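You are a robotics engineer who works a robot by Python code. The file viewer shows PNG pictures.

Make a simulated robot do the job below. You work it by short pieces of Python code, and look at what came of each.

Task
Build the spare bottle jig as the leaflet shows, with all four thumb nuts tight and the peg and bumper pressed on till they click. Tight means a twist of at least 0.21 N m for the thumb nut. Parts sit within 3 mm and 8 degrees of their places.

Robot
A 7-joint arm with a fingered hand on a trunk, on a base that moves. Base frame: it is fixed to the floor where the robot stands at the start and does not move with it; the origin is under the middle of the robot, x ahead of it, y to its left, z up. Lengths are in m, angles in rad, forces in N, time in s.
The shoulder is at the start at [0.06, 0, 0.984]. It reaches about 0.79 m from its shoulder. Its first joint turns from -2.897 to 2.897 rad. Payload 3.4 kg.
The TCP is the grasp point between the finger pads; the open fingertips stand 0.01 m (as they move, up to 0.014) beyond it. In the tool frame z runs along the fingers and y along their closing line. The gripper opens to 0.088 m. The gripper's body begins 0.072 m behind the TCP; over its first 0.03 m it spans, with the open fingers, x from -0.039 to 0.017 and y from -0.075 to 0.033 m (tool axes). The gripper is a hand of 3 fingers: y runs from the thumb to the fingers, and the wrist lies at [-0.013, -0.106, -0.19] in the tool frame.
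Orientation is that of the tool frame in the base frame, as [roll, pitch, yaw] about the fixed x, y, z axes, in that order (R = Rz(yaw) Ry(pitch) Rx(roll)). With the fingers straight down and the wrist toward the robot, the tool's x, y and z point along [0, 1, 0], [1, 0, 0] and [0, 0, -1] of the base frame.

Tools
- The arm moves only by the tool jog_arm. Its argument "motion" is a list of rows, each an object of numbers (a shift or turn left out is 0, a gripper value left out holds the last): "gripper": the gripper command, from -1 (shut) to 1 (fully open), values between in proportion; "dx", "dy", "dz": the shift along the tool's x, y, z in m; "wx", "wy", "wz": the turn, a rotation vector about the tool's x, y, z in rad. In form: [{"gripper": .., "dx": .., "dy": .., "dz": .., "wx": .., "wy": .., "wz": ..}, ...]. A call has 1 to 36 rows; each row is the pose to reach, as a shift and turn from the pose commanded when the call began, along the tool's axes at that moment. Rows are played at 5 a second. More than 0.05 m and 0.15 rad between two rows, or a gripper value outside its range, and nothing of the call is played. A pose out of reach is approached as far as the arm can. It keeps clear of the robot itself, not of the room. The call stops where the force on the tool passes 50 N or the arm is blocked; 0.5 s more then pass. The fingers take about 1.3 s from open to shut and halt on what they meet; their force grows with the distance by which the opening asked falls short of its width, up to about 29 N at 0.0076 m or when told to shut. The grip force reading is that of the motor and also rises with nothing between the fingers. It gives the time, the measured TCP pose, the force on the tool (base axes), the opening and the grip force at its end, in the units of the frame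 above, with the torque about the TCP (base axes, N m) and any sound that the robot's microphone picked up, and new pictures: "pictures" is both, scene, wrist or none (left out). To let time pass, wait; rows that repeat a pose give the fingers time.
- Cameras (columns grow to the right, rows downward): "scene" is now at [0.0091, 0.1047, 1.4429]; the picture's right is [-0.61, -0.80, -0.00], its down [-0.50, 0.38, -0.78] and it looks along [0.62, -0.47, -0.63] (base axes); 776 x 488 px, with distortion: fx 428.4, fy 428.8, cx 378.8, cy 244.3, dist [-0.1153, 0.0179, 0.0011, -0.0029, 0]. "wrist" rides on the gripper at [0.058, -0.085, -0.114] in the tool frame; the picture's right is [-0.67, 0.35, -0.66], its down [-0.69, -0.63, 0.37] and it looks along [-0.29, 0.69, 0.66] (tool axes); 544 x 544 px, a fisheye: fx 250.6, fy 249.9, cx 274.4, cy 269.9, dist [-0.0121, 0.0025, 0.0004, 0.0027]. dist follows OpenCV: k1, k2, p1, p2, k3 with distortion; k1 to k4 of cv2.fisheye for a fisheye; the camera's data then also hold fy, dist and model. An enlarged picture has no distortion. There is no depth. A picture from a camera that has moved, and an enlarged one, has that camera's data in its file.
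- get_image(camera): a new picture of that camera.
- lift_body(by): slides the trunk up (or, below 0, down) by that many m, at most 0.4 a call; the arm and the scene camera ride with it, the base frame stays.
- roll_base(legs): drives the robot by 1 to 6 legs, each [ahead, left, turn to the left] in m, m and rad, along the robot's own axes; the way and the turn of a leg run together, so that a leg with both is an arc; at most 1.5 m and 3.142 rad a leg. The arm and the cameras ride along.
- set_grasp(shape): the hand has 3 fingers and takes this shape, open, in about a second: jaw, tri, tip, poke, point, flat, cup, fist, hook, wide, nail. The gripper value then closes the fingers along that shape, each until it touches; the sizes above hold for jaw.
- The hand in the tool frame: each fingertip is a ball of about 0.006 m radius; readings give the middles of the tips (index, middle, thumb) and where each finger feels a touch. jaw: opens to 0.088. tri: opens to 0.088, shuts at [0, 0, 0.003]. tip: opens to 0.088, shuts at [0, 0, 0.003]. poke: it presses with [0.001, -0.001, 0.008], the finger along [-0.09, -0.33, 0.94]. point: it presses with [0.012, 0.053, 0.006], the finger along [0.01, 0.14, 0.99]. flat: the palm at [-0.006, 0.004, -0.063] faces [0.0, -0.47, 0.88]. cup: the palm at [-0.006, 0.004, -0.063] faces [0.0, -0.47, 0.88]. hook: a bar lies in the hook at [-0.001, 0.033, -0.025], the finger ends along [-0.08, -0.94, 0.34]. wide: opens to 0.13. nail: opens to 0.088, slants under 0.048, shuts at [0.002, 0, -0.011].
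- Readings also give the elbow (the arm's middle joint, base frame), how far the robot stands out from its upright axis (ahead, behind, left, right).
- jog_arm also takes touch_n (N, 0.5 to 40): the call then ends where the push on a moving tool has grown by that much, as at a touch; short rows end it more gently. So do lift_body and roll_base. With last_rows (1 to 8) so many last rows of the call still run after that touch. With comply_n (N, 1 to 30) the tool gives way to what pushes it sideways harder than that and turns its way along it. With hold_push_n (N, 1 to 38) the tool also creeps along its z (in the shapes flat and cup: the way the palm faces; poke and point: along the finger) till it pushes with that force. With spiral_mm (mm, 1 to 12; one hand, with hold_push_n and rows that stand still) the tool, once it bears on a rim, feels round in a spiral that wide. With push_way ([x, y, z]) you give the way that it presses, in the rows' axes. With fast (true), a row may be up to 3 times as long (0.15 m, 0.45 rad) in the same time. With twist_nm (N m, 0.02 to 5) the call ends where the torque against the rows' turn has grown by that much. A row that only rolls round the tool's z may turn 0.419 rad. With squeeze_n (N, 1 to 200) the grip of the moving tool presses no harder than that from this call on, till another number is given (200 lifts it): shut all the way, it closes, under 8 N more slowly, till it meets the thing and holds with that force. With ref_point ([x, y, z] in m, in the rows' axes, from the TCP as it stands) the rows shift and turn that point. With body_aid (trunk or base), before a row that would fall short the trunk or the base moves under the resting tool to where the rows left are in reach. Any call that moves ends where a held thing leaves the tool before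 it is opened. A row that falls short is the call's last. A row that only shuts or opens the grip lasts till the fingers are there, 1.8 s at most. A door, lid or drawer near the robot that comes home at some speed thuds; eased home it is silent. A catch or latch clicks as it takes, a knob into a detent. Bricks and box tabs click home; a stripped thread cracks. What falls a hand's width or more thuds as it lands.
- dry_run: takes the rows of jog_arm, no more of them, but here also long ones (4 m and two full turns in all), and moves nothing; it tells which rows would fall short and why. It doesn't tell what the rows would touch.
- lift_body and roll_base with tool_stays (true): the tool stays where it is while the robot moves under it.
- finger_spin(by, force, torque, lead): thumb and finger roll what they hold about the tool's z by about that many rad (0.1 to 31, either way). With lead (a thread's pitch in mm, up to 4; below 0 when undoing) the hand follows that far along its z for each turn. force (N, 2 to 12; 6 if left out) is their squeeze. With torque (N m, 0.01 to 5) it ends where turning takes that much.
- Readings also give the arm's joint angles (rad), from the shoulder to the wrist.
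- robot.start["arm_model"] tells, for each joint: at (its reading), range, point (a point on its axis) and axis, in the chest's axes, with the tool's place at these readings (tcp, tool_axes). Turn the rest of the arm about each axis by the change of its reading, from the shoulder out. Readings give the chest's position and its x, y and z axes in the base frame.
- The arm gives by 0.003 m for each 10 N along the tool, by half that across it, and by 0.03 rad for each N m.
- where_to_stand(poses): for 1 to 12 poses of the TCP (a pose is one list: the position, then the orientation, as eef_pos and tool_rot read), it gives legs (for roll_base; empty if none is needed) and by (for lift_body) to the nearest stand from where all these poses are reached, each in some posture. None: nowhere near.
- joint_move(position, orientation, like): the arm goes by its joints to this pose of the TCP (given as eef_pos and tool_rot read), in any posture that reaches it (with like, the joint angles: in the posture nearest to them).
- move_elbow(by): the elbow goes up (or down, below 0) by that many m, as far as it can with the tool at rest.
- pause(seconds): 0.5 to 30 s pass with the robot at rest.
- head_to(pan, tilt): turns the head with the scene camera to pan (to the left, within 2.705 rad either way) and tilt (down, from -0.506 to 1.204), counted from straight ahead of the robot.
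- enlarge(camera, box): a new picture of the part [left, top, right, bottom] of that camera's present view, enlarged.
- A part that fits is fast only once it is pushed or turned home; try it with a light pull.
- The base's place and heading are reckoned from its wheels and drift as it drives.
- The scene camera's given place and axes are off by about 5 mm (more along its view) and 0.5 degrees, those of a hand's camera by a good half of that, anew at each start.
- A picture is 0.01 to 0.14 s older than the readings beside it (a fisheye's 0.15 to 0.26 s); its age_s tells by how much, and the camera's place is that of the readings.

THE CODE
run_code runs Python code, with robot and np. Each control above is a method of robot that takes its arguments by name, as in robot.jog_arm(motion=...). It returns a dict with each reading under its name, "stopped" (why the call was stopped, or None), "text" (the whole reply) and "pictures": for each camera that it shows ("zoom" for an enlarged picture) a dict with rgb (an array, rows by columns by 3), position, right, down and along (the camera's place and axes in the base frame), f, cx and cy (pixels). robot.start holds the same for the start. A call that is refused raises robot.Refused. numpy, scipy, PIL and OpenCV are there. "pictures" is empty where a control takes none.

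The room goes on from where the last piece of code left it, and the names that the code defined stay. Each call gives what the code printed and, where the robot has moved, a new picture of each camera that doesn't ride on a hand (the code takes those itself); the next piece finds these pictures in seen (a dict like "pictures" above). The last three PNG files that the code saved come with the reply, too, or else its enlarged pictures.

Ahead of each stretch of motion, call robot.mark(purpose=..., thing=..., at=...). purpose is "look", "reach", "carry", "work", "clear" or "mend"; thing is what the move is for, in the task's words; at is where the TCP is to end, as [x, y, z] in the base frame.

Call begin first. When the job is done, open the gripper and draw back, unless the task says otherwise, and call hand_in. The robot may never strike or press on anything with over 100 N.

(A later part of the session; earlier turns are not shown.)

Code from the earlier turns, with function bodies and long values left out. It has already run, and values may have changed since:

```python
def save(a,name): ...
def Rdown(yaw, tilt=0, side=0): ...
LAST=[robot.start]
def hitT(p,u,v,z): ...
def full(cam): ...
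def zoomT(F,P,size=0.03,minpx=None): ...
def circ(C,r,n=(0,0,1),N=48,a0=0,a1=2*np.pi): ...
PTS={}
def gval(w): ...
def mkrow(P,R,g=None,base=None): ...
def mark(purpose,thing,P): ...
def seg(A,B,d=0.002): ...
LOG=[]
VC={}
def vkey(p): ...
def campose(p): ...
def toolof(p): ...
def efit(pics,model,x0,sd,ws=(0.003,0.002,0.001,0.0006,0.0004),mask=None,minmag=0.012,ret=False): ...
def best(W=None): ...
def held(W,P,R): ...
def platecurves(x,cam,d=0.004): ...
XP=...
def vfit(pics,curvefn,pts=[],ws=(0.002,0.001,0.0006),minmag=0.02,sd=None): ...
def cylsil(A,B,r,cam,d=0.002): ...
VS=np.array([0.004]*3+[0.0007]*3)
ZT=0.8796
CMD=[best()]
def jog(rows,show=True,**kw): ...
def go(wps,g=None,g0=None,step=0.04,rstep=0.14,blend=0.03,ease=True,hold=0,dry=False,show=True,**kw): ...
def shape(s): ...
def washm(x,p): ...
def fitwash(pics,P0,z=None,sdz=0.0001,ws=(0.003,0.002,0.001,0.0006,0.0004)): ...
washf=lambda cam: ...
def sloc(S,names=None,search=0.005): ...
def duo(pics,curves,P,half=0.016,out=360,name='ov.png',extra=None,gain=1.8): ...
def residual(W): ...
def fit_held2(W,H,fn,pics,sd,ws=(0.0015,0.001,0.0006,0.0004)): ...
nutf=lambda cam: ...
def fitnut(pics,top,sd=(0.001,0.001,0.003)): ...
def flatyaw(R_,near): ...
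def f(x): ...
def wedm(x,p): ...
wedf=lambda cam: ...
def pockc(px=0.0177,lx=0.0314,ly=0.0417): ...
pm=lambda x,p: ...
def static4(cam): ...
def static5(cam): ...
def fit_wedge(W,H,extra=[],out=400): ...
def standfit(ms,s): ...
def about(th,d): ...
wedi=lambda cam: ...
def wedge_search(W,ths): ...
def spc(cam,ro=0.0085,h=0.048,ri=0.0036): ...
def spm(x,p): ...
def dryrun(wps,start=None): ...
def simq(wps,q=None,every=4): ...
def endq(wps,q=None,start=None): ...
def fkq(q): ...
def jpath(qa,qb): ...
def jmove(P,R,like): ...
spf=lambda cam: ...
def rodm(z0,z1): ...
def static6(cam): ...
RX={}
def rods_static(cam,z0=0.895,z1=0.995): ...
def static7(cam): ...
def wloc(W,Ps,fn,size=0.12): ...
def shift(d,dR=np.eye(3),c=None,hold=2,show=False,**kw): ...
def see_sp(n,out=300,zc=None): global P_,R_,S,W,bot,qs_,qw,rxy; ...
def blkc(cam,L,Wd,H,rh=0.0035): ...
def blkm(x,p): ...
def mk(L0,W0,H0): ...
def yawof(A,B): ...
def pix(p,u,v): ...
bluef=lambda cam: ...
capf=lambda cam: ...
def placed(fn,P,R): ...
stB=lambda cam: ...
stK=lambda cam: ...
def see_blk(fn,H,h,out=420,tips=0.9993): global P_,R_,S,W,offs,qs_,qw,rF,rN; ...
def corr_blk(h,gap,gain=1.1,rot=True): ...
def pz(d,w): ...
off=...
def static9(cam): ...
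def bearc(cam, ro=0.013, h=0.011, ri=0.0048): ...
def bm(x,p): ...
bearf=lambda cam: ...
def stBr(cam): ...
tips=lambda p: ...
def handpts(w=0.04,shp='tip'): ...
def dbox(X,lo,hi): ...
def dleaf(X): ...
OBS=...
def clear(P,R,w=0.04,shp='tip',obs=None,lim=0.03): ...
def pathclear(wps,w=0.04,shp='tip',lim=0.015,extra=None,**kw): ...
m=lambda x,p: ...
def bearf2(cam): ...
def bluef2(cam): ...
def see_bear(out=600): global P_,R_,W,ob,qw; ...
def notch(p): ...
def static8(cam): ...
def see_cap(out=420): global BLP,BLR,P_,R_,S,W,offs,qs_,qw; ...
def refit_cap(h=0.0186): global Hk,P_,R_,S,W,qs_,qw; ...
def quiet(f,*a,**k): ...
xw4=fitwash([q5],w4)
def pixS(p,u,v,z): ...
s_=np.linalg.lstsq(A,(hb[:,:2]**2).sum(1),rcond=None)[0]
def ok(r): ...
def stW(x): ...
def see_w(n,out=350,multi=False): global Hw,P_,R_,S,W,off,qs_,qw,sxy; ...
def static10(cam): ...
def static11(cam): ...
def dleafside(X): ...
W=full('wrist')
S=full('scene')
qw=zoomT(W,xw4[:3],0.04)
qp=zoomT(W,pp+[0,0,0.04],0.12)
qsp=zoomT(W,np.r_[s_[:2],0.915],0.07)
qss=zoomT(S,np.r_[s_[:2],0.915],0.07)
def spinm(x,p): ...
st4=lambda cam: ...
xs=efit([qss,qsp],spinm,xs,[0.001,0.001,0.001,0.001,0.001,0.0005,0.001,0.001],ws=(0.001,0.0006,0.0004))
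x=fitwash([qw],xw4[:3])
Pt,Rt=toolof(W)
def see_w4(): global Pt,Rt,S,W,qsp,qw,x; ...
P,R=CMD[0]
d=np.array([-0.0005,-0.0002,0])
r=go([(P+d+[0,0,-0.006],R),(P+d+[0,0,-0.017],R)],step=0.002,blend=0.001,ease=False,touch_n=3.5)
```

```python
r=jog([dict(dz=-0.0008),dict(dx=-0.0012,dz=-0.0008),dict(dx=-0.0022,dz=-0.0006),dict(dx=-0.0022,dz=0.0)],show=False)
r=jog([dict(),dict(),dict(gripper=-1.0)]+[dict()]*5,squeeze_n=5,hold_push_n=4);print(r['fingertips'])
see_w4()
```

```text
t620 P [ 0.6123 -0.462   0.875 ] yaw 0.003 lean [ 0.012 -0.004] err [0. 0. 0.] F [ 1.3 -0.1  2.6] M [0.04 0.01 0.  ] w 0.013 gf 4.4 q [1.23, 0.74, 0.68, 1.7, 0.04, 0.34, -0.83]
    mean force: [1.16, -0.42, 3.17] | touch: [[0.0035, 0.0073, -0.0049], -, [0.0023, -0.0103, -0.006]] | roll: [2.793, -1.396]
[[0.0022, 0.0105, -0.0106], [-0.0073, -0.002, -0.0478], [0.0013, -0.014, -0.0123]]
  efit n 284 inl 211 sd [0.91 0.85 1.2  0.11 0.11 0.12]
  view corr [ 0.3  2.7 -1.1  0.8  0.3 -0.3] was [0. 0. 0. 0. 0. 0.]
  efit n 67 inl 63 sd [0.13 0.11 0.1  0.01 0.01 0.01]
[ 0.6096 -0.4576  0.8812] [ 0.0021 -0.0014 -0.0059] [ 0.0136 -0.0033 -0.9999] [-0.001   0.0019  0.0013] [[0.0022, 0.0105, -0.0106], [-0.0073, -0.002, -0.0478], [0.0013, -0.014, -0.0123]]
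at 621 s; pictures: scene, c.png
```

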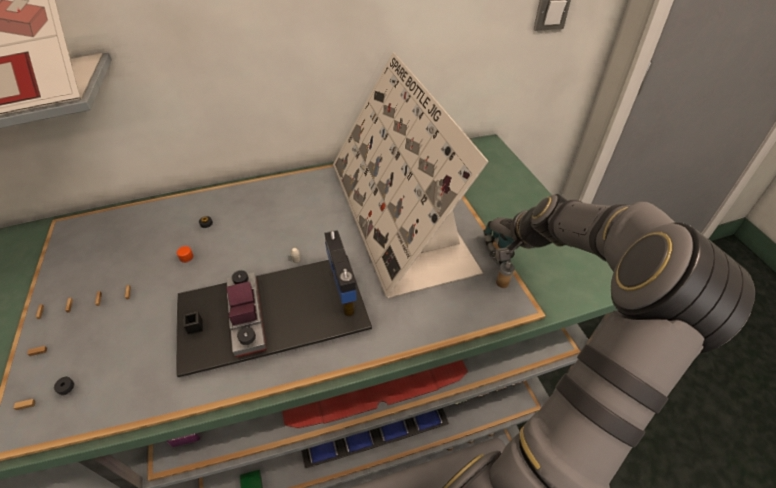

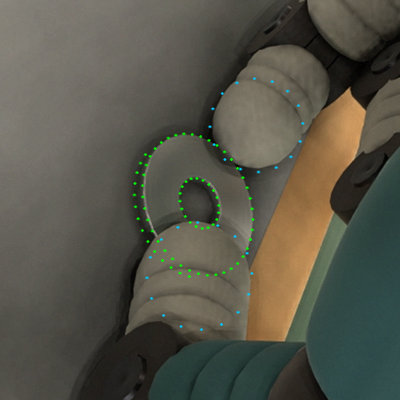

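```python
P,R=CMD[0]
mark('carry','second washer',np.r_[RX['rodF'],0.985])
r=ok(jog([mkrow(P+[0,0,z],R,base=CMD[0]) for z in(0.002,0.005,0.010,0.016)]));print(r['fingertips'])
W=full('wrist');VC[vkey(W)]=np.zeros(6);Pt,Rt=toolof(W);Hw=(np.array([0.002,-0.002,-0.005]),R.T@np.eye(3));Pc=Pt+Rt@Hw[0]
qw=zoomT(W,Pc,0.04)
P_,R_,cv=fit_held2(W,Hw,washf,[qw],[0.001]*3+[0.1,0.1,1e-4],ws=(0.002,0.0015,0.001,0.0006,0.0004))
duo([qw],cv,Pc,0.02,out=400)
```

```text
t622 P [ 0.6107 -0.4595  0.8891] yaw 0.003 lean [ 0.011 -0.004] err [-0.9  2.1 -2.1] F [-0.5  0.1  0.4] M [-0.    0.02 -0.02] w 0.0133 gf 2.4 q [1.23, 0.7, 0.69, 1.7, 0.05, 0.37, -0.82]
    touch: [[0.0029, 0.0077, -0.007], -, [0.0022, -0.0105, -0.0063]] | roll: [2.793, -1.396]
[[0.0023, 0.0108, -0.0113], [-0.0079, -0.0022, -0.0458], [0.0013, -0.014, -0.0123]]
  efit n 66 inl 61 sd [ 0.55  0.34  0.67 23.65 23.28  0.1 ]
part [ 0.6108 -0.4574  0.8929] axis [0.0083 0.0019 1.    ] in tool [ 0.0019 -0.0013 -0.0056]
at 622 s; pictures: scene, ov.png
```

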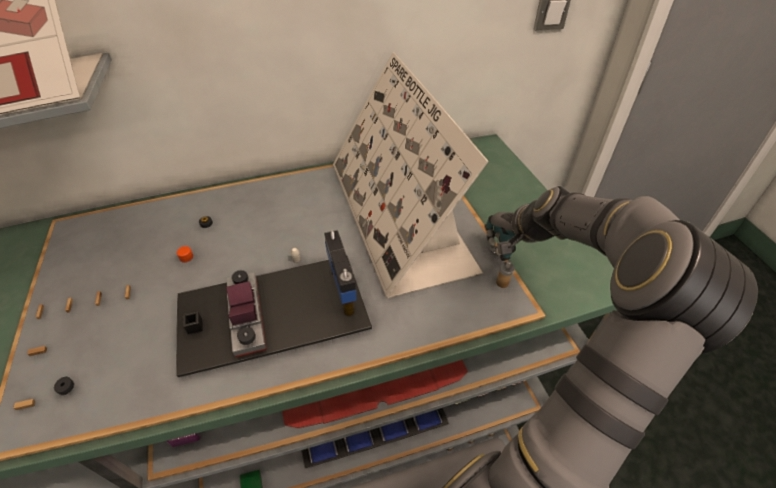

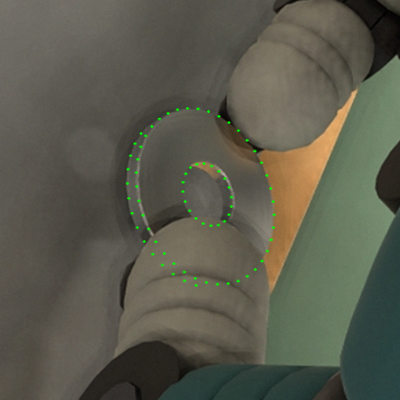

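```python
Hw=held(W,P_,R_)
P,R=CMD[0];Rp=Rdown(1.2,0.012);Pp=np.r_[RX['rodF'],0.9993+0.007]-Rp@Hw[0]
wps=[(np.r_[P[:2]+[-0.003,-0.003],0.96],R),(np.r_[0.56,-0.467,0.965],Rdown(0.1,0.012)),(np.r_[0.495,-0.41,0.965],Rdown(0.5,0.012)),(np.r_[0.497,-0.27,0.98],Rdown(1.0,0.012)),(np.r_[0.53,-0.19,1.02],Rdown(1.15,0.012)),(Pp+[-0.03,0,0.018],Rp),(Pp+[0,0,0.012],Rp),(Pp,Rp)]
pc=pathclear(wps,0.018,lim=0.04,blend=0.02);print(pc,endq(wps))
assert pc['leaf'][0]>15
ok(go(wps,step=0.025,blend=0.02,hold=3))
see_w('rodF',multi=True)
```

```text
{'mat': (15, 'thumb', 0, 40), 'spin': (11, 'thumb', 9, 40), 'leaf': (24, 'body', 20, 40), 'blue': (8, 'thumb', 39, 40), 'rodN': (14, 'index', 32, 40), 'rodF': (4, 'thumb', 39, 40)} (array([ 0.8051,  0.6951,  0.9987,  1.453 ,  0.0464,  0.9985, -1.2253]), np.float64(0.0001970485516238426), np.float64(0.4641405750688752), 21)
t624 STOP: stopped in row 7: the held thing left the tool; the commanded pose is now the measured one P [ 0.5636 -0.4609  0.9625] yaw 0.098 lean [0.017 0.004] err [0. 0. 0.] F [ 0.8  0.3 -0.7] M [-0.04  0.02  0.02] w 0.0042 gf 0.0 q [1.52, 0.5, 0.89, 1.79, 0.2, 0.58, -1.02]
    roll: [0.524, -1.745]
Traceback (most recent call last):
  File "code243", line 6, in <module>
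    ok(go(wps,step=0.025,blend=0.02,hold=3))
    ~~^^^^^^^^^^^^^^^^^^^^^^^^^^^^^^^^^^^^^^
  File "code225", line 2, in ok
    if r['stopped'] or 'out of reach' in r['text']: raise RuntimeError('stopped: %s'%r['stopped'])
                                                    ^^^^^^^^^^^^^^^^^^^^^^^^^^^^^^^^^^^^^^^^^^^^^^
RuntimeError: stopped: stopped in row 7: the held thing left the tool; the commanded pose is now the measured one
at 624 s; pictures: scene
```

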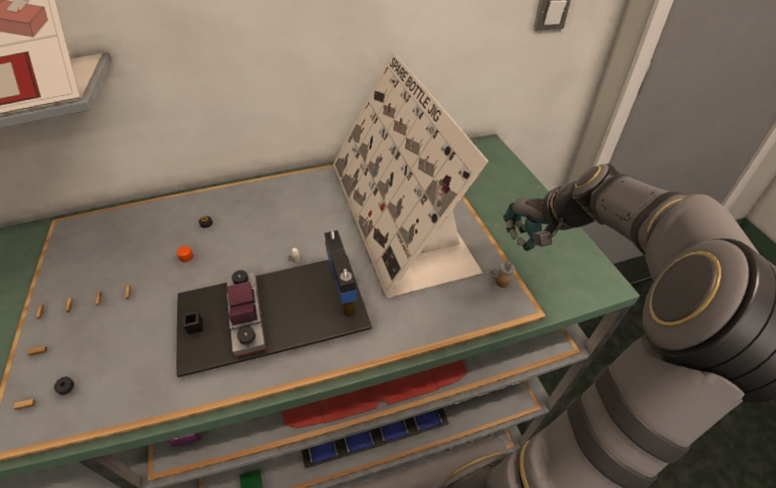

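```python
print(LAST[0]['text'][:420])
W=full('wrist');S=full('scene');sloc(S)
w4=hitT(S,494,271,ZT+0.0015);q3=zoomT(S,w4,0.08);xw4=fitwash([q3],w4);print(xw4)
VC[vkey(W)]=np.zeros(6);qw=zoomT(W,xw4[:3],0.1)
duo([qw,q3],lambda p:washm(xw4,p),xw4[:3],0.045,out=500)
```

```text
time_s: 623.7
eef_pos: [0.4401, -0.5811, 0.9625]
tool_rot: [3.124, -0.002, 1.433]
wrist_force: [0.8, 0.1, -0.7]
wrist_torque: [-0.03, 0.03, 0.02]
grip_width: 0.0042
gripper_force: 0.0
shape: nail
fingertips: [[0.0028, 0.0063, -0.0103], [-0.0072, -0.0044, -0.0402], [0.0023, -0.0098, -0.0119]]
joint angles: [1.524, 0.499, 0.892, 1.787, 0.204, 0.583, -1.023]
elbow: [0.1202, -0.3784, 1.273]
joints allow a turn about the 
  view [-0.2 -1.8  0.2 -0.   0.  -0.1] res 0.07
   used ['nut3', 'studN', 'studF']
  efit n 41 inl 28 sd [0.16 0.17 0.1  0.01 0.01 0.01]
[ 0.5711 -0.4371  0.8812  0.009   0.0032  0.0016]
at 624 s; pictures: ov.png
```

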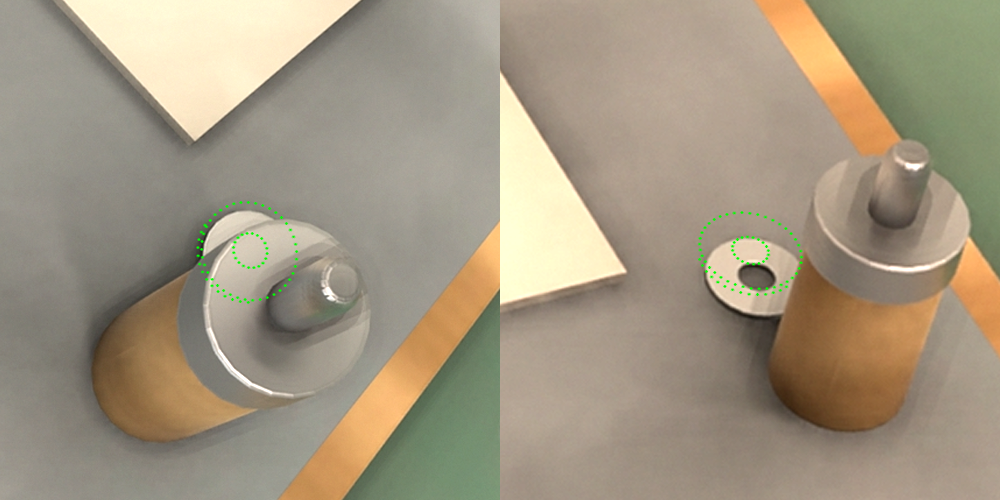

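```python
w4=hitT(q3,*pix(q3,257,277),ZT+0.0016);xw4=fitwash([q3],w4,ws=(0.001,0.0006,0.0004));print(xw4)
cn=hitT(q3,*pix(q3,126,271),ZT+0.003);print('corner',cn)
P,R=CMD[0];R4=Rdown(1.76,0.025,0.04);Pw=np.r_[xw4[:2],ZT+0.009]-R4@[0.0017,-0.0008,-0.005]*[1,1,0]
wps=[(Pw+[0.004,-0.01,0.07],Rdown(1.3,0.025,0.04)),(Pw+[0.004,0,0.045],R4),(Pw+[0.002,0,0.012],R4)]
OBS['spin']=lambda X:np.minimum(np.hypot(np.maximum(np.hypot(X[:,0]-0.5409,X[:,1]+0.4389)-0.013,0),np.maximum(X[:,2]-0.925,0)),np.hypot(np.maximum(np.hypot(X[:,0]-0.5409,X[:,1]+0.4389)-0.004,0),np.maximum(X[:,2]-0.94,0)))
print(pathclear(wps,0.027,lim=0.05,blend=0.015));q=simq(wps,every=4);print(clear(Pw-[0,0,0.013],R4,0.027,lim=0.05));dryrun(wps+[(Pw-[0,0,0.013],R4)])
duo([q3],lambda p:washm(xw4,p),xw4[:3],0.03,out=300)
```

```text
efit n 73 inl 65 sd [0.11 0.11 0.1  0.01 0.01 0.01]
[ 0.5652 -0.4352  0.8812  0.009   0.0032  0.0016]
corner [ 0.5722 -0.4128  0.8826]
{'spin': (13, 'index', 28, 30), 'strut': (39, 'body', 21, 30), 'mat': (11, 'thumb', 29, 30)}
  [ 0.564 -0.46   0.963] [ 1.53  0.55  0.91  1.74  0.18  0.65 -1.1 ] 0.0
  [ 0.566 -0.454  0.961] [ 1.48  0.74  0.94  1.52  0.08  0.96 -1.35] 0.0
  [ 0.569 -0.448  0.96 ] [ 1.34  0.91  0.95  1.25 -0.04  1.29 -1.57] 0.0
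  [ 0.571 -0.442  0.954] [ 1.16  1.07  0.95  0.96 -0.16  1.62 -1.81] 0.0
  [ 0.57  -0.434  0.928] [ 0.99  1.2   0.92  0.75 -0.3   1.85 -2.11] 0.0
  [ 0.569 -0.434  0.901] [ 1.    1.23  0.91  0.8  -0.32  1.79 -2.13] 0.0
{'mat': (-14, 'thumb'), 'spin': (11, 'index'), 'strut': (48, 'body')}
dry: every row is in reach
at 624 s; pictures: scene, ov.png
```

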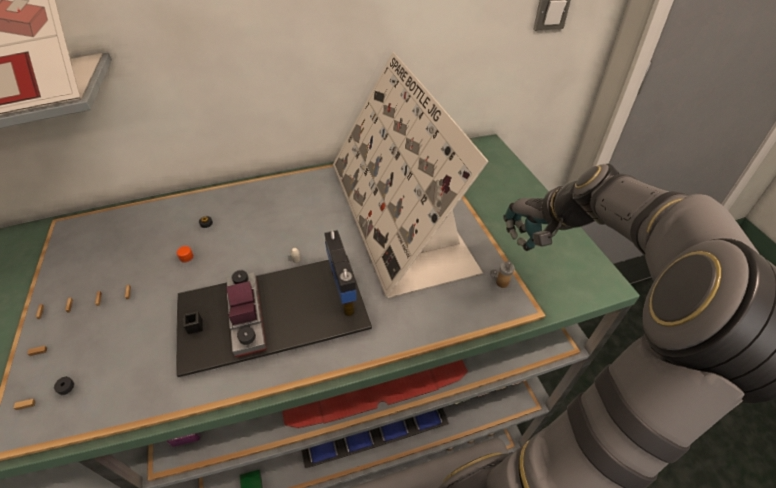

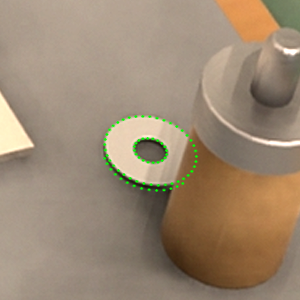

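```python
R4=Rdown(1.73,0.025,0.04);Pw=np.r_[xw4[:2],ZT+0.009]-R4@[0.0017,-0.0008,-0.005]*[1,1,0]
mark('mend','second washer',np.r_[xw4[:2],ZT])
wps=[(Pw+[0.005,-0.01,0.075],Rdown(1.3,0.025,0.04)),(Pw+[0.006,0,0.05],R4),(Pw+[0.003,0,0.014],R4)]
ok(go(wps,g=gval(0.028),blend=0.012,step=0.025,hold=4))
stand_c=lambda cam:[seg([0.5725,-0.411,0.8826],[0.5725,-0.33,0.8826],0.002),seg([0.575,-0.4132,0.8826],[0.65,-0.4135,0.8826],0.002)]
st4=lambda cam:placed(washf,xw4[:3],np.eye(3))(cam)+spinm(xs,qsp)
def see_w4():
    global W,S,qw,qsp,Pt,Rt,x
    W=full('wrist');S=full('scene');sloc(S);VC[vkey(W)]=np.zeros(6);qw=zoomT(W,xw4[:3],0.04);qsp=zoomT(W,np.r_[s_[:2],0.915],0.08)
    vfit([qw,qsp],st4,ws=(0.003,0.002,0.001,0.0006),sd=VS*0.35)
    x=fitwash([qw],xw4[:3],ws=(0.002,0.001,0.0006));Pt,Rt=toolof(W);print(x[:3],Rt.T@(x[:3]-Pt),Rt[:,2],residual(W),best()[0]-Pt,LAST[0]['fingertips'])
    duo([qw,zoomT(S,xw4[:3]+[0,0,0.02],0.1)],lambda p:washm(x,p),xw4[:3]+[0,0,0.008],0.035,out=450,name='c.png',extra=tips)
see_w4();save(W['rgb'],'w.png')
```

```text
t628 P [ 0.5698 -0.4342  0.9015] yaw 1.730 lean [-0.041  0.017] err [ 0.7 -0.2 -0.3] F [ 0.2  1.2 -0.2] M [ 0.01  0.   -0.01] w 0.0279 gf 0.0 q [1.0, 1.22, 0.88, 0.8, -0.28, 1.77, -2.11]
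    mean force: [0.11, 0.21, -0.04] | roll: [4.887, -0.175]
  view [ 0.3 -1.4  0.5 -0.1 -0.   0. ] res 0.06
   used ['nut3', 'studN', 'studF']
  efit n 400 inl 275 sd [0.98 1.01 1.2  0.15 0.14 0.2 ]
  view corr [ 2.1  5.7 -0.7  1.2 -0.3 -0.1] was [0. 0. 0. 0. 0. 0.]
  efit n 73 inl 69 sd [0.1  0.11 0.1  0.01 0.01 0.01]
[ 0.565  -0.4356  0.8812] [ 0.0036 -0.002   0.0211] [-0.0376  0.0226 -0.999 ] [-0.0008  0.0006 -0.0003] [ 0.0013 -0.0007  0.    ] [[0.001, 0.0194, -0.0095], [-0.007, -0.003, -0.0387], [0.0001, -0.0215, -0.0115]]
at 628 s; pictures: scene, c.png, w.png
```

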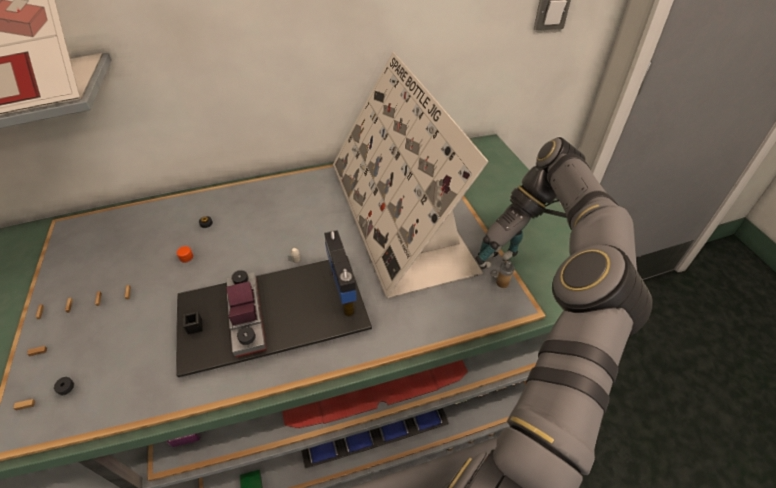

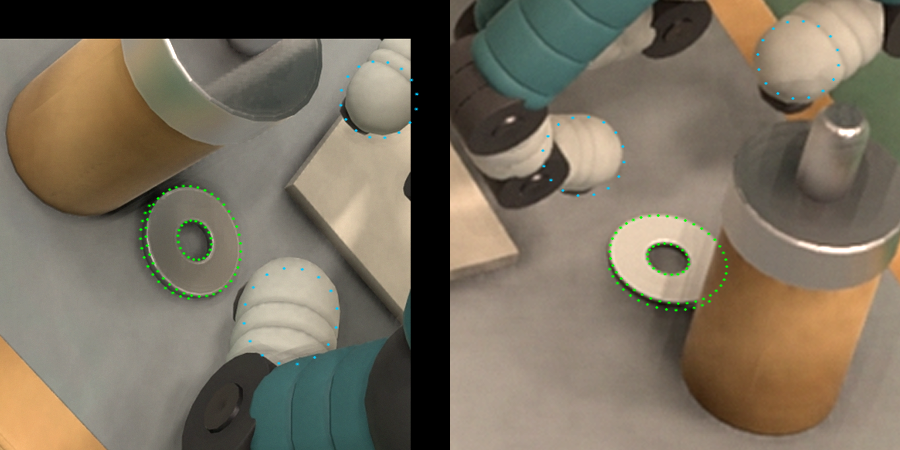

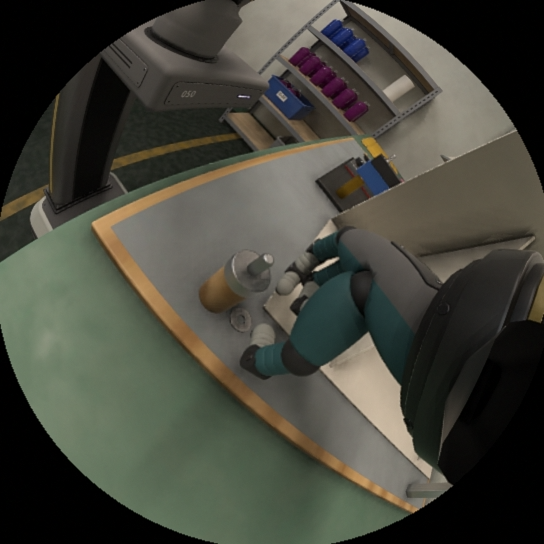

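```python
Pd=x[:3]-Rt@[0.0013,-0.0012,-0.0058];P,R=CMD[0];d=Pd-Pt+0.4*residual(W)*[1,1,0]
r=go([(P+d*[1,1,0.55],R),(P+d+[0,0,-0.004],R)],step=0.0025,blend=0.002,ease=False,touch_n=3.5)
see_w4()
```

```text
t631 STOP: stopped in row 13: the force on the tool changed by as much as was asked; the commanded po P [ 0.5658 -0.4338  0.8744] yaw 1.730 lean [-0.041  0.017] err [0. 0. 0.] F [ 1.  -1.2  1.1] M [-0.01  0.02  0.01] w 0.0283 gf 0.1 q [1.02, 1.24, 0.86, 0.86, -0.29, 1.7, -2.13]
    touch: [[0.0039, 0.0172, -0.0039], -, [-0.0004, -0.0202, -0.005]] | roll: [2.269, -0.524]
  view [ 0.2 -1.3  0.5 -0.1  0.   0.1] res 0.04
   used ['nut3', 'studN', 'studF']
  efit n 369 inl 259 sd [1.03 1.03 1.19 0.14 0.14 0.19]
  view corr [ 0.6  4.8 -1.   0.9 -0.   0. ] was [0. 0. 0. 0. 0. 0.]
  efit n 71 inl 61 sd [0.1  0.14 0.1  0.01 0.01 0.01]
[ 0.5652 -0.4357  0.8812] [-0.0002 -0.0018 -0.0049] [-0.0389  0.0219 -0.999 ] [-0.0018 -0.0003  0.0013] [ 0.0018  0.0003 -0.0013] [[0.0007, 0.0204, -0.0117], [-0.007, -0.003, -0.0387], [0.0001, -0.0215, -0.0115]]
at 631 s; pictures: scene, c.png
```

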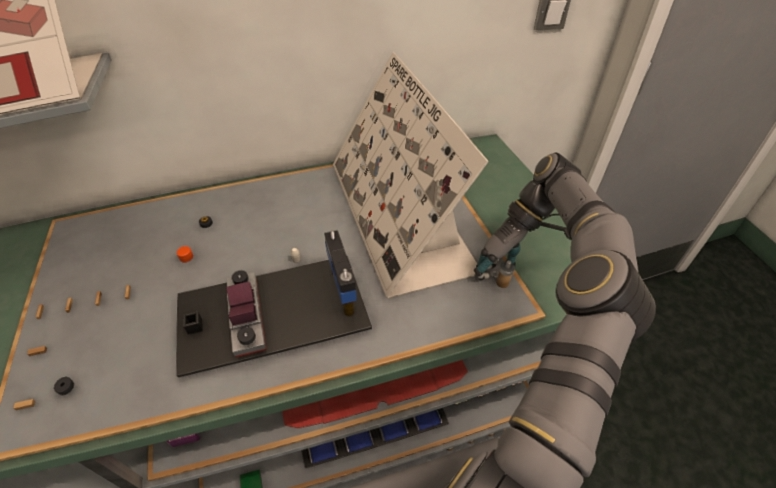

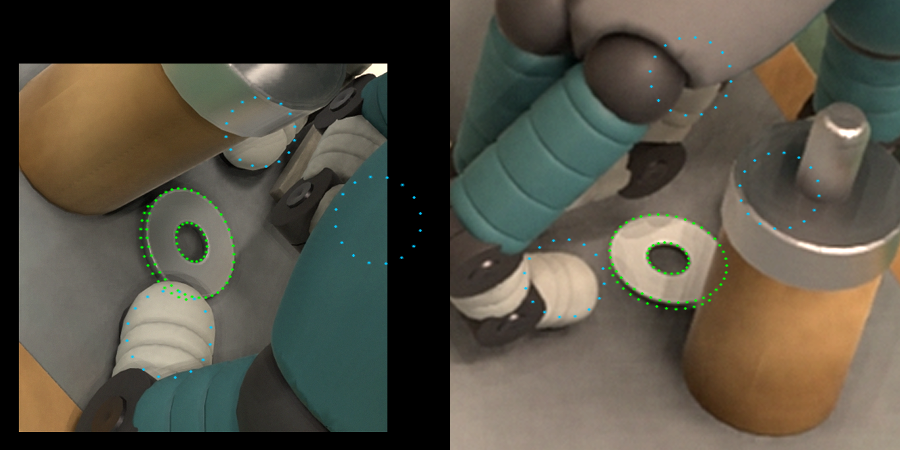

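```python
r=jog([dict(dx=-0.0008,dz=-0.0004),dict(dx=-0.0013)],show=False)
r=jog([dict(),dict(),dict(),dict(gripper=-1.0)]+[dict()]*6,squeeze_n=6,hold_push_n=5);print(r['fingertips'])
see_w4()
```

```text
t635 P [ 0.5658 -0.4345  0.8735] yaw 1.731 lean [-0.039  0.016] err [0. 0. 0.] F [ 2.  -0.9  4.8] M [-0.03 -0.01  0.02] w 0.0114 gf 5.9 q [1.01, 1.25, 0.86, 0.84, -0.29, 1.71, -2.14]
    mean force: [0.3, -0.96, 4.79] | touch: [[0.0009, 0.0063, -0.0039], -, [0.0025, -0.0106, -0.0053]] | roll: [5.061, -0.349]
[[0.002, 0.0105, -0.0093], [-0.0076, -0.0027, -0.0454], [0.0016, -0.0152, -0.0121]]
  view [ 0.3 -1.4  0.5 -0.1 -0.   0.1] res 0.04
   used ['nut3', 'studN', 'studF']
  efit n 349 inl 214 sd [1.04 1.07 1.21 0.14 0.14 0.19]
  view corr [ 2.8  2.3 -0.9  0.4 -0.7 -0.2] was [0. 0. 0. 0. 0. 0.]
  efit n 65 inl 55 sd [0.11 0.14 0.1  0.01 0.01 0.01]
[ 0.5646 -0.436   0.8812] [ 0.0024 -0.0028 -0.0059] [-0.0387  0.0182 -0.9991] [-0.0004  0.0015  0.0007] [ 0.0004 -0.0015 -0.0007] [[0.002, 0.0105, -0.0093], [-0.0076, -0.0027, -0.0454], [0.0016, -0.0152, -0.0121]]
at 635 s; pictures: scene, c.png
```

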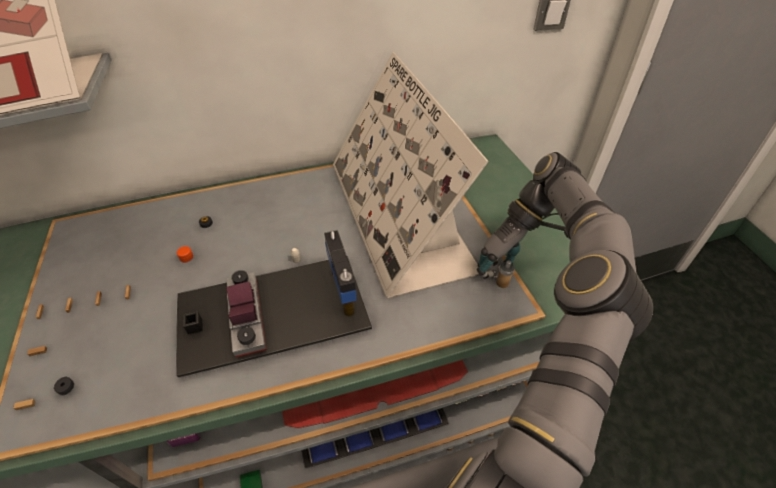

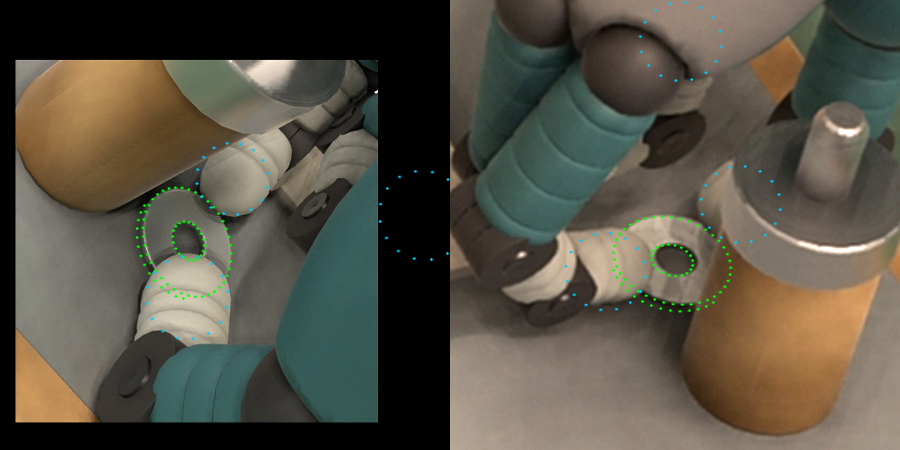

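```python
P,R=CMD[0]
mark('carry','second washer',np.r_[RX['rodF'],0.985])
r=ok(jog([mkrow(P+[0.15*z,0,z],R,base=CMD[0]) for z in(0.002,0.004,0.007,0.009,0.009,0.009,0.009,0.009)],squeeze_n=5));print(r['fingertips'])
W=full('wrist');VC[vkey(W)]=np.zeros(6);Pt,Rt=toolof(W);Hw=(np.array([0.002,-0.002,-0.005]),R.T@np.eye(3));Pc=Pt+Rt@Hw[0]
qw=zoomT(W,Pc,0.04)
P_,R_,cv=fit_held2(W,Hw,washf,[qw],[0.001]*3+[0.1,0.1,1e-4],ws=(0.002,0.0015,0.001,0.0006,0.0004))
duo([qw],None,Pc,0.016,out=500,gain=2.4)
```

```text
t636 P [ 0.5678 -0.4346  0.8809] yaw 1.730 lean [-0.041  0.017] err [ 0.2 -0.1 -2.1] F [ 0.8  0.4 -0.4] M [-0.03  0.03  0.  ] w 0.0102 gf 5.3 q [1.01, 1.24, 0.86, 0.83, -0.28, 1.72, -2.13]
    mean force: [-0.2, 0.15, -0.19] | touch: [[0.0008, 0.006, -0.0049], -, [0.0011, -0.0118, -0.0047]] | roll: [5.061, -0.349]
[[0.002, 0.0105, -0.0093], [-0.0074, -0.0014, -0.0481], [0.0018, -0.0143, -0.0109]]
  efit n 64 inl 58 sd [ 0.24  0.6   0.69 22.17 29.32  0.1 ]
part [ 0.5659 -0.4361  0.8842] axis [-0.0033 -0.0042  1.    ] in tool [ 0.0022 -0.0024 -0.0046]
at 636 s; pictures: scene, ov.png
```

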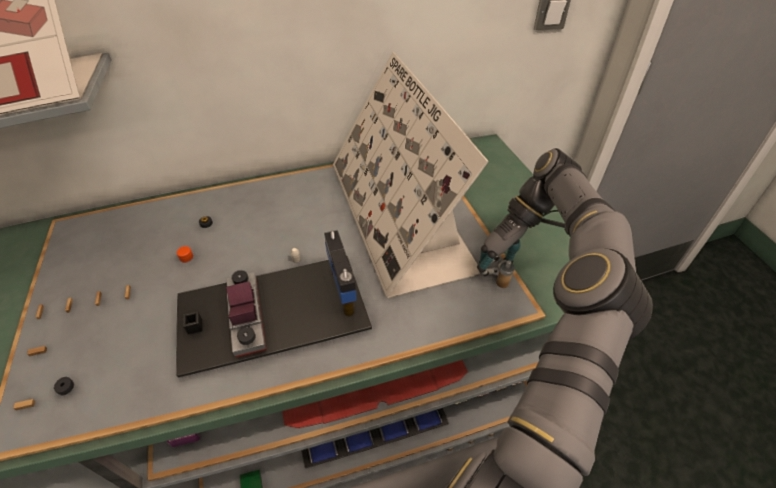

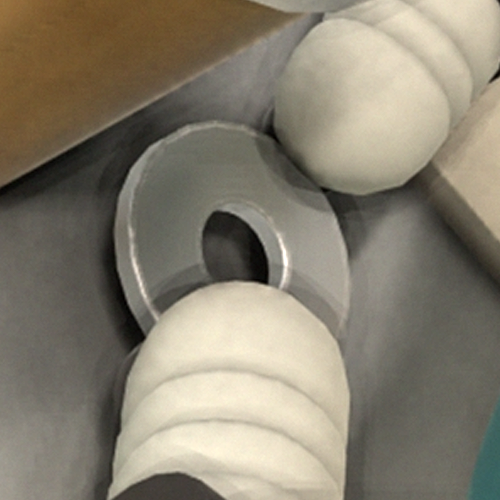

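```python
Hw=held(W,P_,R_)
P,R=CMD[0];Rp=Rdown(1.2,0.025,0.04);Pp=np.r_[RX['rodF'],0.9993+0.007]-Rp@Hw[0]
wps=[(np.r_[P[:2]+[0.004,0],0.96],R),(np.r_[0.50,-0.41,0.965],Rdown(1.3,0.025,0.04)),(np.r_[0.49,-0.27,0.98],Rdown(1.1,0.025,0.04)),(np.r_[0.525,-0.185,1.02],Rdown(1.15,0.025,0.04)),(Pp+[-0.03,0,0.018],Rp),(Pp+[0,0,0.012],Rp),(Pp,Rp)]
pc=pathclear(wps,0.018,lim=0.04,blend=0.015);print(pc,endq(wps))
assert pc['leaf'][0]>15
ok(go(wps,step=0.025,blend=0.015,hold=3))
see_w('rodF',multi=True)
```

```text
{'mat': (8, 'thumb', 0, 39), 'spin': (11, 'index', 0, 39), 'leaf': (24, 'body', 16, 39), 'blue': (8, 'thumb', 38, 39), 'rodN': (13, 'index', 30, 39), 'rodF': (3, 'thumb', 38, 39)} (array([ 0.7813,  0.7136,  0.9699,  1.4242,  0.0749,  1.0306, -1.2289]), np.float64(0.00019340575236770759), np.float64(0.5034770499418948), 20)
t642 P [ 0.6494 -0.148   1.0017] yaw 1.198 lean [-0.026  0.041] err [0.9 0.2 0.7] F [-0.8  0.1 -0.4] M [0.   0.   0.01] w 0.0096 gf 3.4 q [0.77, 0.72, 0.97, 1.41, 0.07, 1.04, -1.23]
    mean force: [0.16, 0.14, -0.29] | touch: [[0.0007, 0.0066, -0.0054], -, [0.0026, -0.0106, -0.0042]] | roll: [3.316, -0.873]
  view [ 0.3 -1.4  0.5 -0.1  0.   0. ] res 0.07
   used ['nut3', 'studN', 'studF']
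  efit n 914 inl 568 sd [0.29 0.48 0.4  0.13 0.07 0.09]
  view corr [-0.1  3.3  0.3 -0.3  0.9 -0.7] was [0. 0. 0. 0. 0. 0.]
efit n 144 inl 117 sd [ 0.17  0.09  0.19 21.47 15.11  0.1 ]
part [ 0.6472 -0.1499  1.0066] axis [-0.0384 -0.0458  0.9982] in tool [ 0.0023 -0.0028 -0.005 ]
  efit n 67 inl 66 sd [0.12 0.06]
rod [-0.4   0.03] off [ 0.68 -0.26  5.91] res [ 0.0004  0.0001 -0.0001]
at 642 s; pictures: scene, ov.png
```

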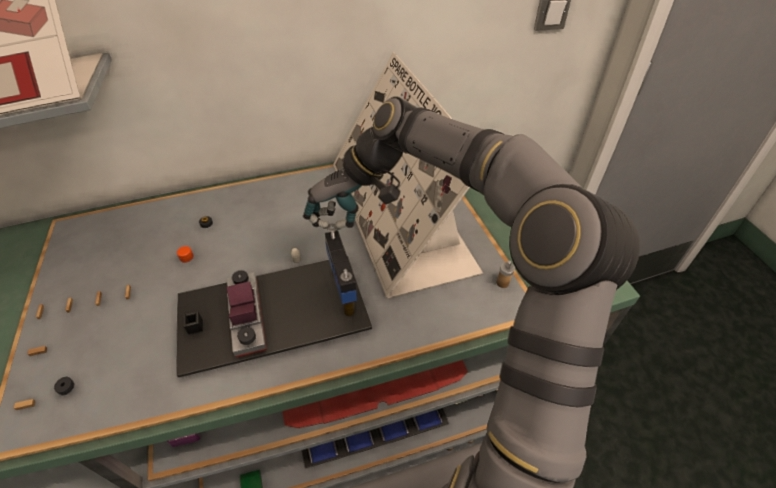

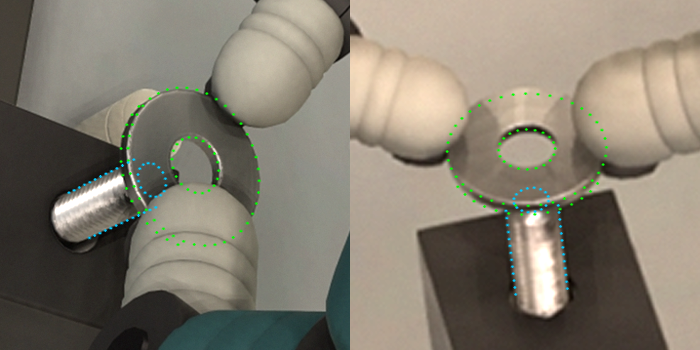

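```python
Hw=held(W,P_,R_)
shift(np.r_[-off[:2]*0.9,0.0015-off[2]],hold=3)
see_w('rodF',out=300)
```

```text
view [ 0.3 -1.4  0.5 -0.1 -0.   0.1] res 0.05
   used ['nut3', 'studN', 'studF']
  efit n 931 inl 619 sd [0.25 0.47 0.36 0.12 0.06 0.08]
  view corr [ 1.4  2.7  0.9 -0.7  0.7 -0.1] was [0. 0. 0. 0. 0. 0.]
efit n 139 inl 119 sd [ 0.18  0.09  0.19 20.66 14.66  0.1 ]
part [ 0.6455 -0.1492  1.001 ] axis [-0.0614 -0.013   0.998 ] in tool [ 0.0022 -0.0026 -0.0049]
  efit n 42 inl 37 sd [0.2  0.09]
rod [-0.1 -0. ] off [-1.3   0.47  0.3 ] res [-0.0008  0.0003 -0.0012]
at 643 s; pictures: scene, ov.png
```

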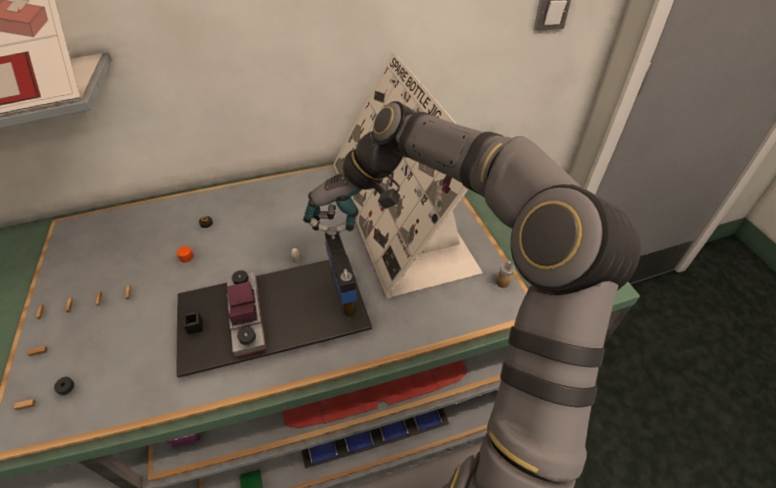

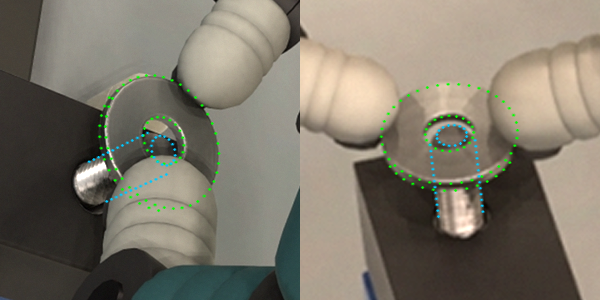

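```python
Hw=held(W,P_,R_)
shift(np.r_[-off[:2]*0.8,0.0],hold=3)
see_w('rodF',out=300)
```

```text
view [ 0.3 -1.4  0.5 -0.1  0.   0.1] res 0.04
   used ['nut3', 'studN', 'studF']
  efit n 938 inl 619 sd [0.26 0.5  0.39 0.13 0.07 0.08]
  view corr [ 2.1  4.3  0.2 -0.3  0.1 -0.1] was [0. 0. 0. 0. 0. 0.]
efit n 140 inl 114 sd [ 0.18  0.09  0.19 21.09 14.89  0.1 ]
part [ 0.6461 -0.1493  1.0009] axis [-0.0598  0.003   0.9982] in tool [ 0.0023 -0.0028 -0.0051]
  efit n 48 inl 44 sd [0.18 0.08]
rod [-0.37  0.03] off [-0.46  0.33  0.18] res [-0.0012  0.0005 -0.0012]
at 644 s; pictures: scene, ov.png
```

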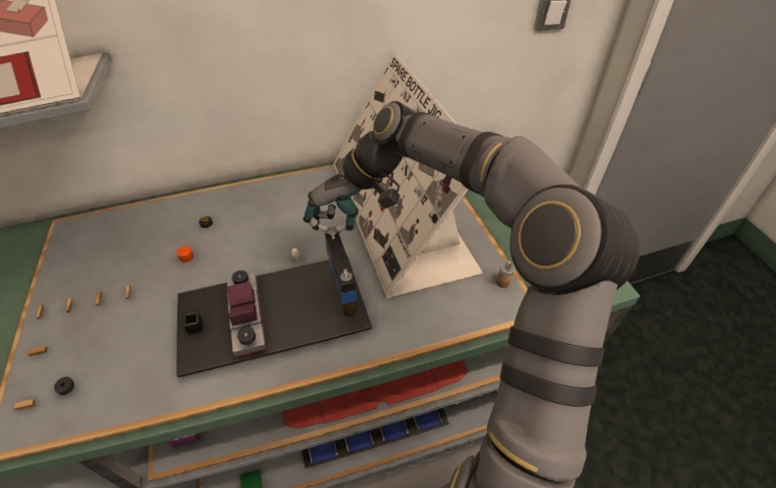

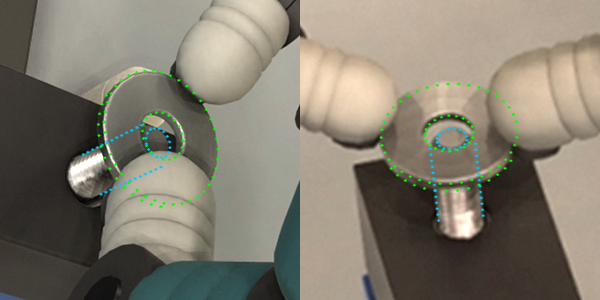

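```python
Hw=held(W,P_,R_)
P,R=CMD[0];d=np.array([0.0003,-0.0001,0])
r=go([(P+d+[0,0,-0.001],R),(P+d+[0,0,-0.0145],R)],step=0.0015,blend=0.0002,ease=False,touch_n=2.5)
see_w('rodF',out=300)
```

```text
t646 P [ 0.6496 -0.1455  0.9819] yaw 1.198 lean [-0.026  0.041] err [-0.2  1.9  0.1] F [-0.6  0.2  0.2] M [ 0.01  0.02 -0.01] w 0.0096 gf 3.4 q [0.77, 0.74, 0.96, 1.44, 0.06, 0.99, -1.24]
    touch: [[0.0009, 0.005, -0.0052], -, [0.0018, -0.0105, -0.0049]] | roll: [3.316, -1.047]
  view [ 0.1 -1.3  0.7 -0.1 -0.  -0. ] res 0.08
   used ['nut3', 'studN', 'studF']
  efit n 1001 inl 643 sd [0.27 0.45 0.4  0.11 0.06 0.07]
  view corr [-1.3  6.1 -0.2 -0.4  1.3 -0.7] was [0. 0. 0. 0. 0. 0.]
efit n 137 inl 110 sd [ 0.18  0.09  0.2  21.41 16.29  0.1 ]
part [ 0.6472 -0.149   0.9879] axis [-0.0892 -0.0438  0.9951] in tool [ 0.002  -0.0024 -0.0042]
rod [0. 0.] off [  0.26   0.61 -12.82] res [-0.0008  0.      0.0011]
at 646 s; pictures: scene, ov.png
```

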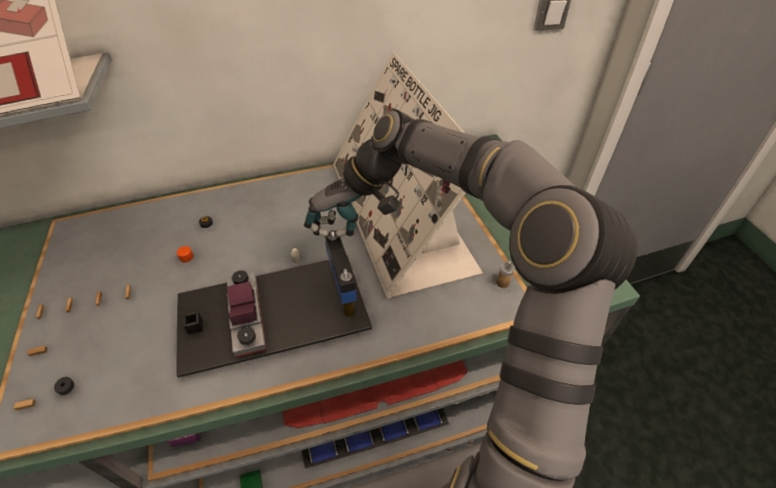

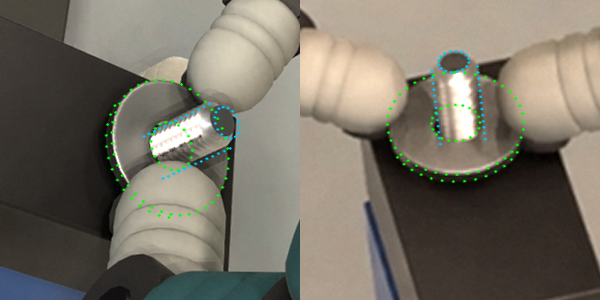

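```python
for l in LOG:
    t=l[2]['time_s']
    if 135<t<330 and l[1]: print(t,l[1],len(l[0]),l[2]['grip_width'],l[2]['gripper_force'],np.round(l[2]['eef_pos'][2],4),(l[2]['stopped'] or '')[:40])
q=zoomT(S,PTS['nut3'],0.05);P3,R3,cv=fitnut([q],PTS['nut3'],sd=(0.001,0.001,0.0003))
duo([q],cv,PTS['nut3'],0.025,out=300,gain=3)
```

```text
151.2 {'squeeze_n': 8} 4 0.0206 3.9 0.8927 
157.1 {'touch_n': 2.5} 10 0.0226 6.1 0.9284 
158.7 {'touch_n': 2.5} 9 0.0219 6.8 0.9253 stopped in row 6: the force on the tool 
258.6 {'squeeze_n': 25} 4 0.0195 24.6 0.92 
263.5 {'twist_nm': 0.3} 15 0.0185 24.7 0.9198 stopped in row 15: the torque grew by th
266.5 {'twist_nm': 0.1} 4 0.0179 24.8 0.9186 
274.7 {'touch_n': 4} 6 0.0441 0.0 0.8904 
276.8 {'squeeze_n': 9} 4 0.0212 9.0 0.8905 
286.0 {'touch_n': 2.5} 15 0.0222 8.9 0.9235 stopped in row 14: the force on the tool
  efit n 126 inl 115 sd [ 0.21  0.2   0.29  9.9  10.08 29.68]
[0.5467 0.321  0.8925] [-0.0026  0.0007  1.    ] 0.06458404469845902
  efit n 132 inl 125 sd [ 0.2   0.19  0.29  8.55  8.7  25.55]
[0.5467 0.3209 0.8925] [-0.0037 -0.0013  1.    ] 0.23096553798353023
  efit n 132 inl 125 sd [ 0.2   0.19  0.29  8.46  9.3  24.72]
[0.5467 0.3209 0.8925] [ 0.0009 -0.0049  1.    ] 0.251733752247932
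at 646 s; pictures: ov.png
```

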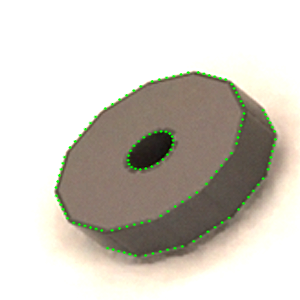

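```python
P,R=CMD[0]
mark('clear','second washer',P+[0,0,0.04])
r=jog([mkrow(P-[0,0,0.0015],R,base=CMD[0]),mkrow(P-[0,0,0.0015],R,g=gval(0.029),base=CMD[0]),mkrow(P-[0,0,0.0015],R,base=CMD[0])])
ok(go([(P+[0,0,0.03],R),(P+[-0.01,0.05,0.045],R)],blend=0.012))
shape('tip')
yw=flatyaw(R3,1.0);Rg=Rdown(yw);Pg=P3+[0,0,-0.002]-Rg@[0.0003,-0.0005,0];print(yw)
wps=[(Pg+[0.01,-0.07,0.075],Rg),(Pg+[0,0,0.045],Rg),(Pg+[0,0,0.022],Rg)]
q_=endq(wps);print(q_,pathclear(wps,0.06));assert q_[1]<0.001
mark('reach','thumb nut',Pg)
ok(go(wps,g=gval(0.044),g0=0.3,blend=0.02,hold=3))
W=full('wrist');S=full('scene');VC[vkey(W)]=np.zeros(6)
stN=lambda cam:placed(nutf,P3,R3)(cam)+platecurves(XP,cam)
pv,cs=wloc(W,[P3,[0.6,0.12,0.89]],stN,size=0.08)
Pt,Rt=toolof(W);print(Rt.T@(P3-Pt),residual(W),best()[0]-Pt)
duo(pv[:1],lambda p:stN(campose(p)[1]),P3,0.03,out=350,gain=2.5,extra=tips)
```

```text
t648 P [ 0.6517 -0.1469  0.9804] yaw 1.198 lean [-0.026  0.041] err [ 1.5  0.3 -0.2] F [ 0.6 -0.5  0.1] M [ 0.02 -0.03  0.04] w 0.0302 gf 0.1 q [0.77, 0.75, 0.95, 1.44, 0.06, 0.99, -1.25]
    mean force: [-0.4, -0.01, 0.08] | roll: [3.316, -1.047]
t649 P [ 0.6421 -0.0965  1.0277] yaw 1.200 lean [-0.029  0.039] err [ 1.3  0.9 -0.4] F [ 0.5 -1.   0.2] M [-0.04 -0.01 -0.06] w 0.0291 gf 0.0 q [0.7, 0.64, 0.99, 1.44, 0.1, 1.01, -1.12]
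    roll: [3.142, -1.047]
1.0371307417882512
(array([-0.6993,  1.0019,  0.4127,  0.9434, -0.3805,  0.6108,  0.0269]), np.float64(0.0001423222227799838), np.float64(0.9085031604996915), 16) {}
t654 P [0.5435 0.3218 0.9119] yaw 1.041 lean [-0.001 -0.   ] err [-2.3  0.1  0. ] F [ 0.6  0.6 -0.1] M [0.02 0.03 0.01] w 0.0438 gf 0.0 q [-0.7, 0.99, 0.4, 0.96, -0.36, 0.6, 0.01]
    mean force: [0.21, 0.2, 0.04] | roll: [0.873, -0.524]
  efit n 122 inl 99 sd [1.   1.01 1.38 0.18 0.18 0.23]
  view corr [ 2.1 -1.5  0.5 -0.3 -0.4 -0.1] was [0. 0. 0. 0. 0. 0.]
[-0.003   0.0013  0.0208] [-0.0034 -0.      0.0008] [ 0.0014  0.0002 -0.0007]
at 654 s; pictures: scene, ov.png
```

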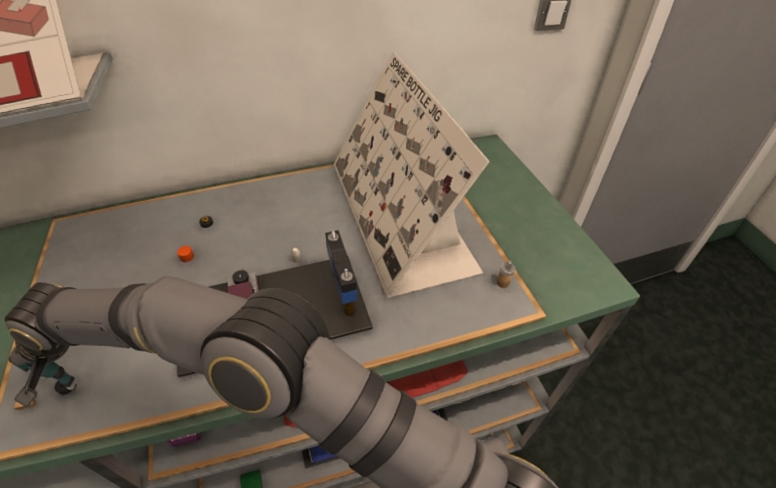

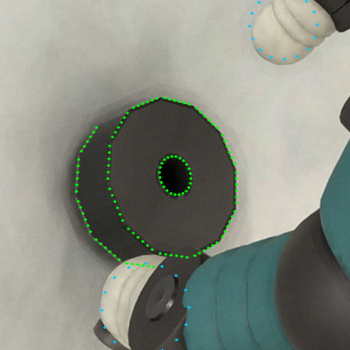

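```python
P,R=CMD[0];d=Pg-Pt+0.5*residual(W)*[1,1,0]
r=go([(P+d*[1,1,0.45],R),(P+d,R)],step=0.005,blend=0.003,ease=False,hold=2,touch_n=4)
W=full('wrist');pv,cs=wloc(W,[P3,[0.6,0.12,0.89]],stN,size=0.08)
Pt,Rt=toolof(W);print(Rt.T@(P3-Pt),residual(W),LAST[0]['fingertips'])
duo(pv[:1],lambda p:stN(campose(p)[1]),P3,0.03,out=300,gain=2.5,extra=tips)
```

```text
t656 P [0.5456 0.3192 0.8882] yaw 1.041 lean [-0.001 -0.   ] err [-2.1 -1.7 -1.1] F [ 0.8 -0.   0.5] M [0.04 0.01 0.  ] w 0.0438 gf 0.0 q [-0.7, 1.03, 0.39, 0.97, -0.36, 0.55, 0.02]
    mean force: [-0.43, 0.45, -0.1] | roll: [0.873, -0.524]
  efit n 126 inl 105 sd [1.04 1.05 1.39 0.17 0.17 0.22]
  view corr [ 2.9 -1.1  0.3 -0.2 -0.5  0. ] was [0. 0. 0. 0. 0. 0.]
[-0.001   0.0014 -0.0025] [-0.0031 -0.0005  0.0006] [[0.0002, 0.0282, 0.0036], [-0.0061, -0.0021, -0.04], [-0.0004, -0.0296, 0.0028]]
at 656 s; pictures: scene, ov.png
```

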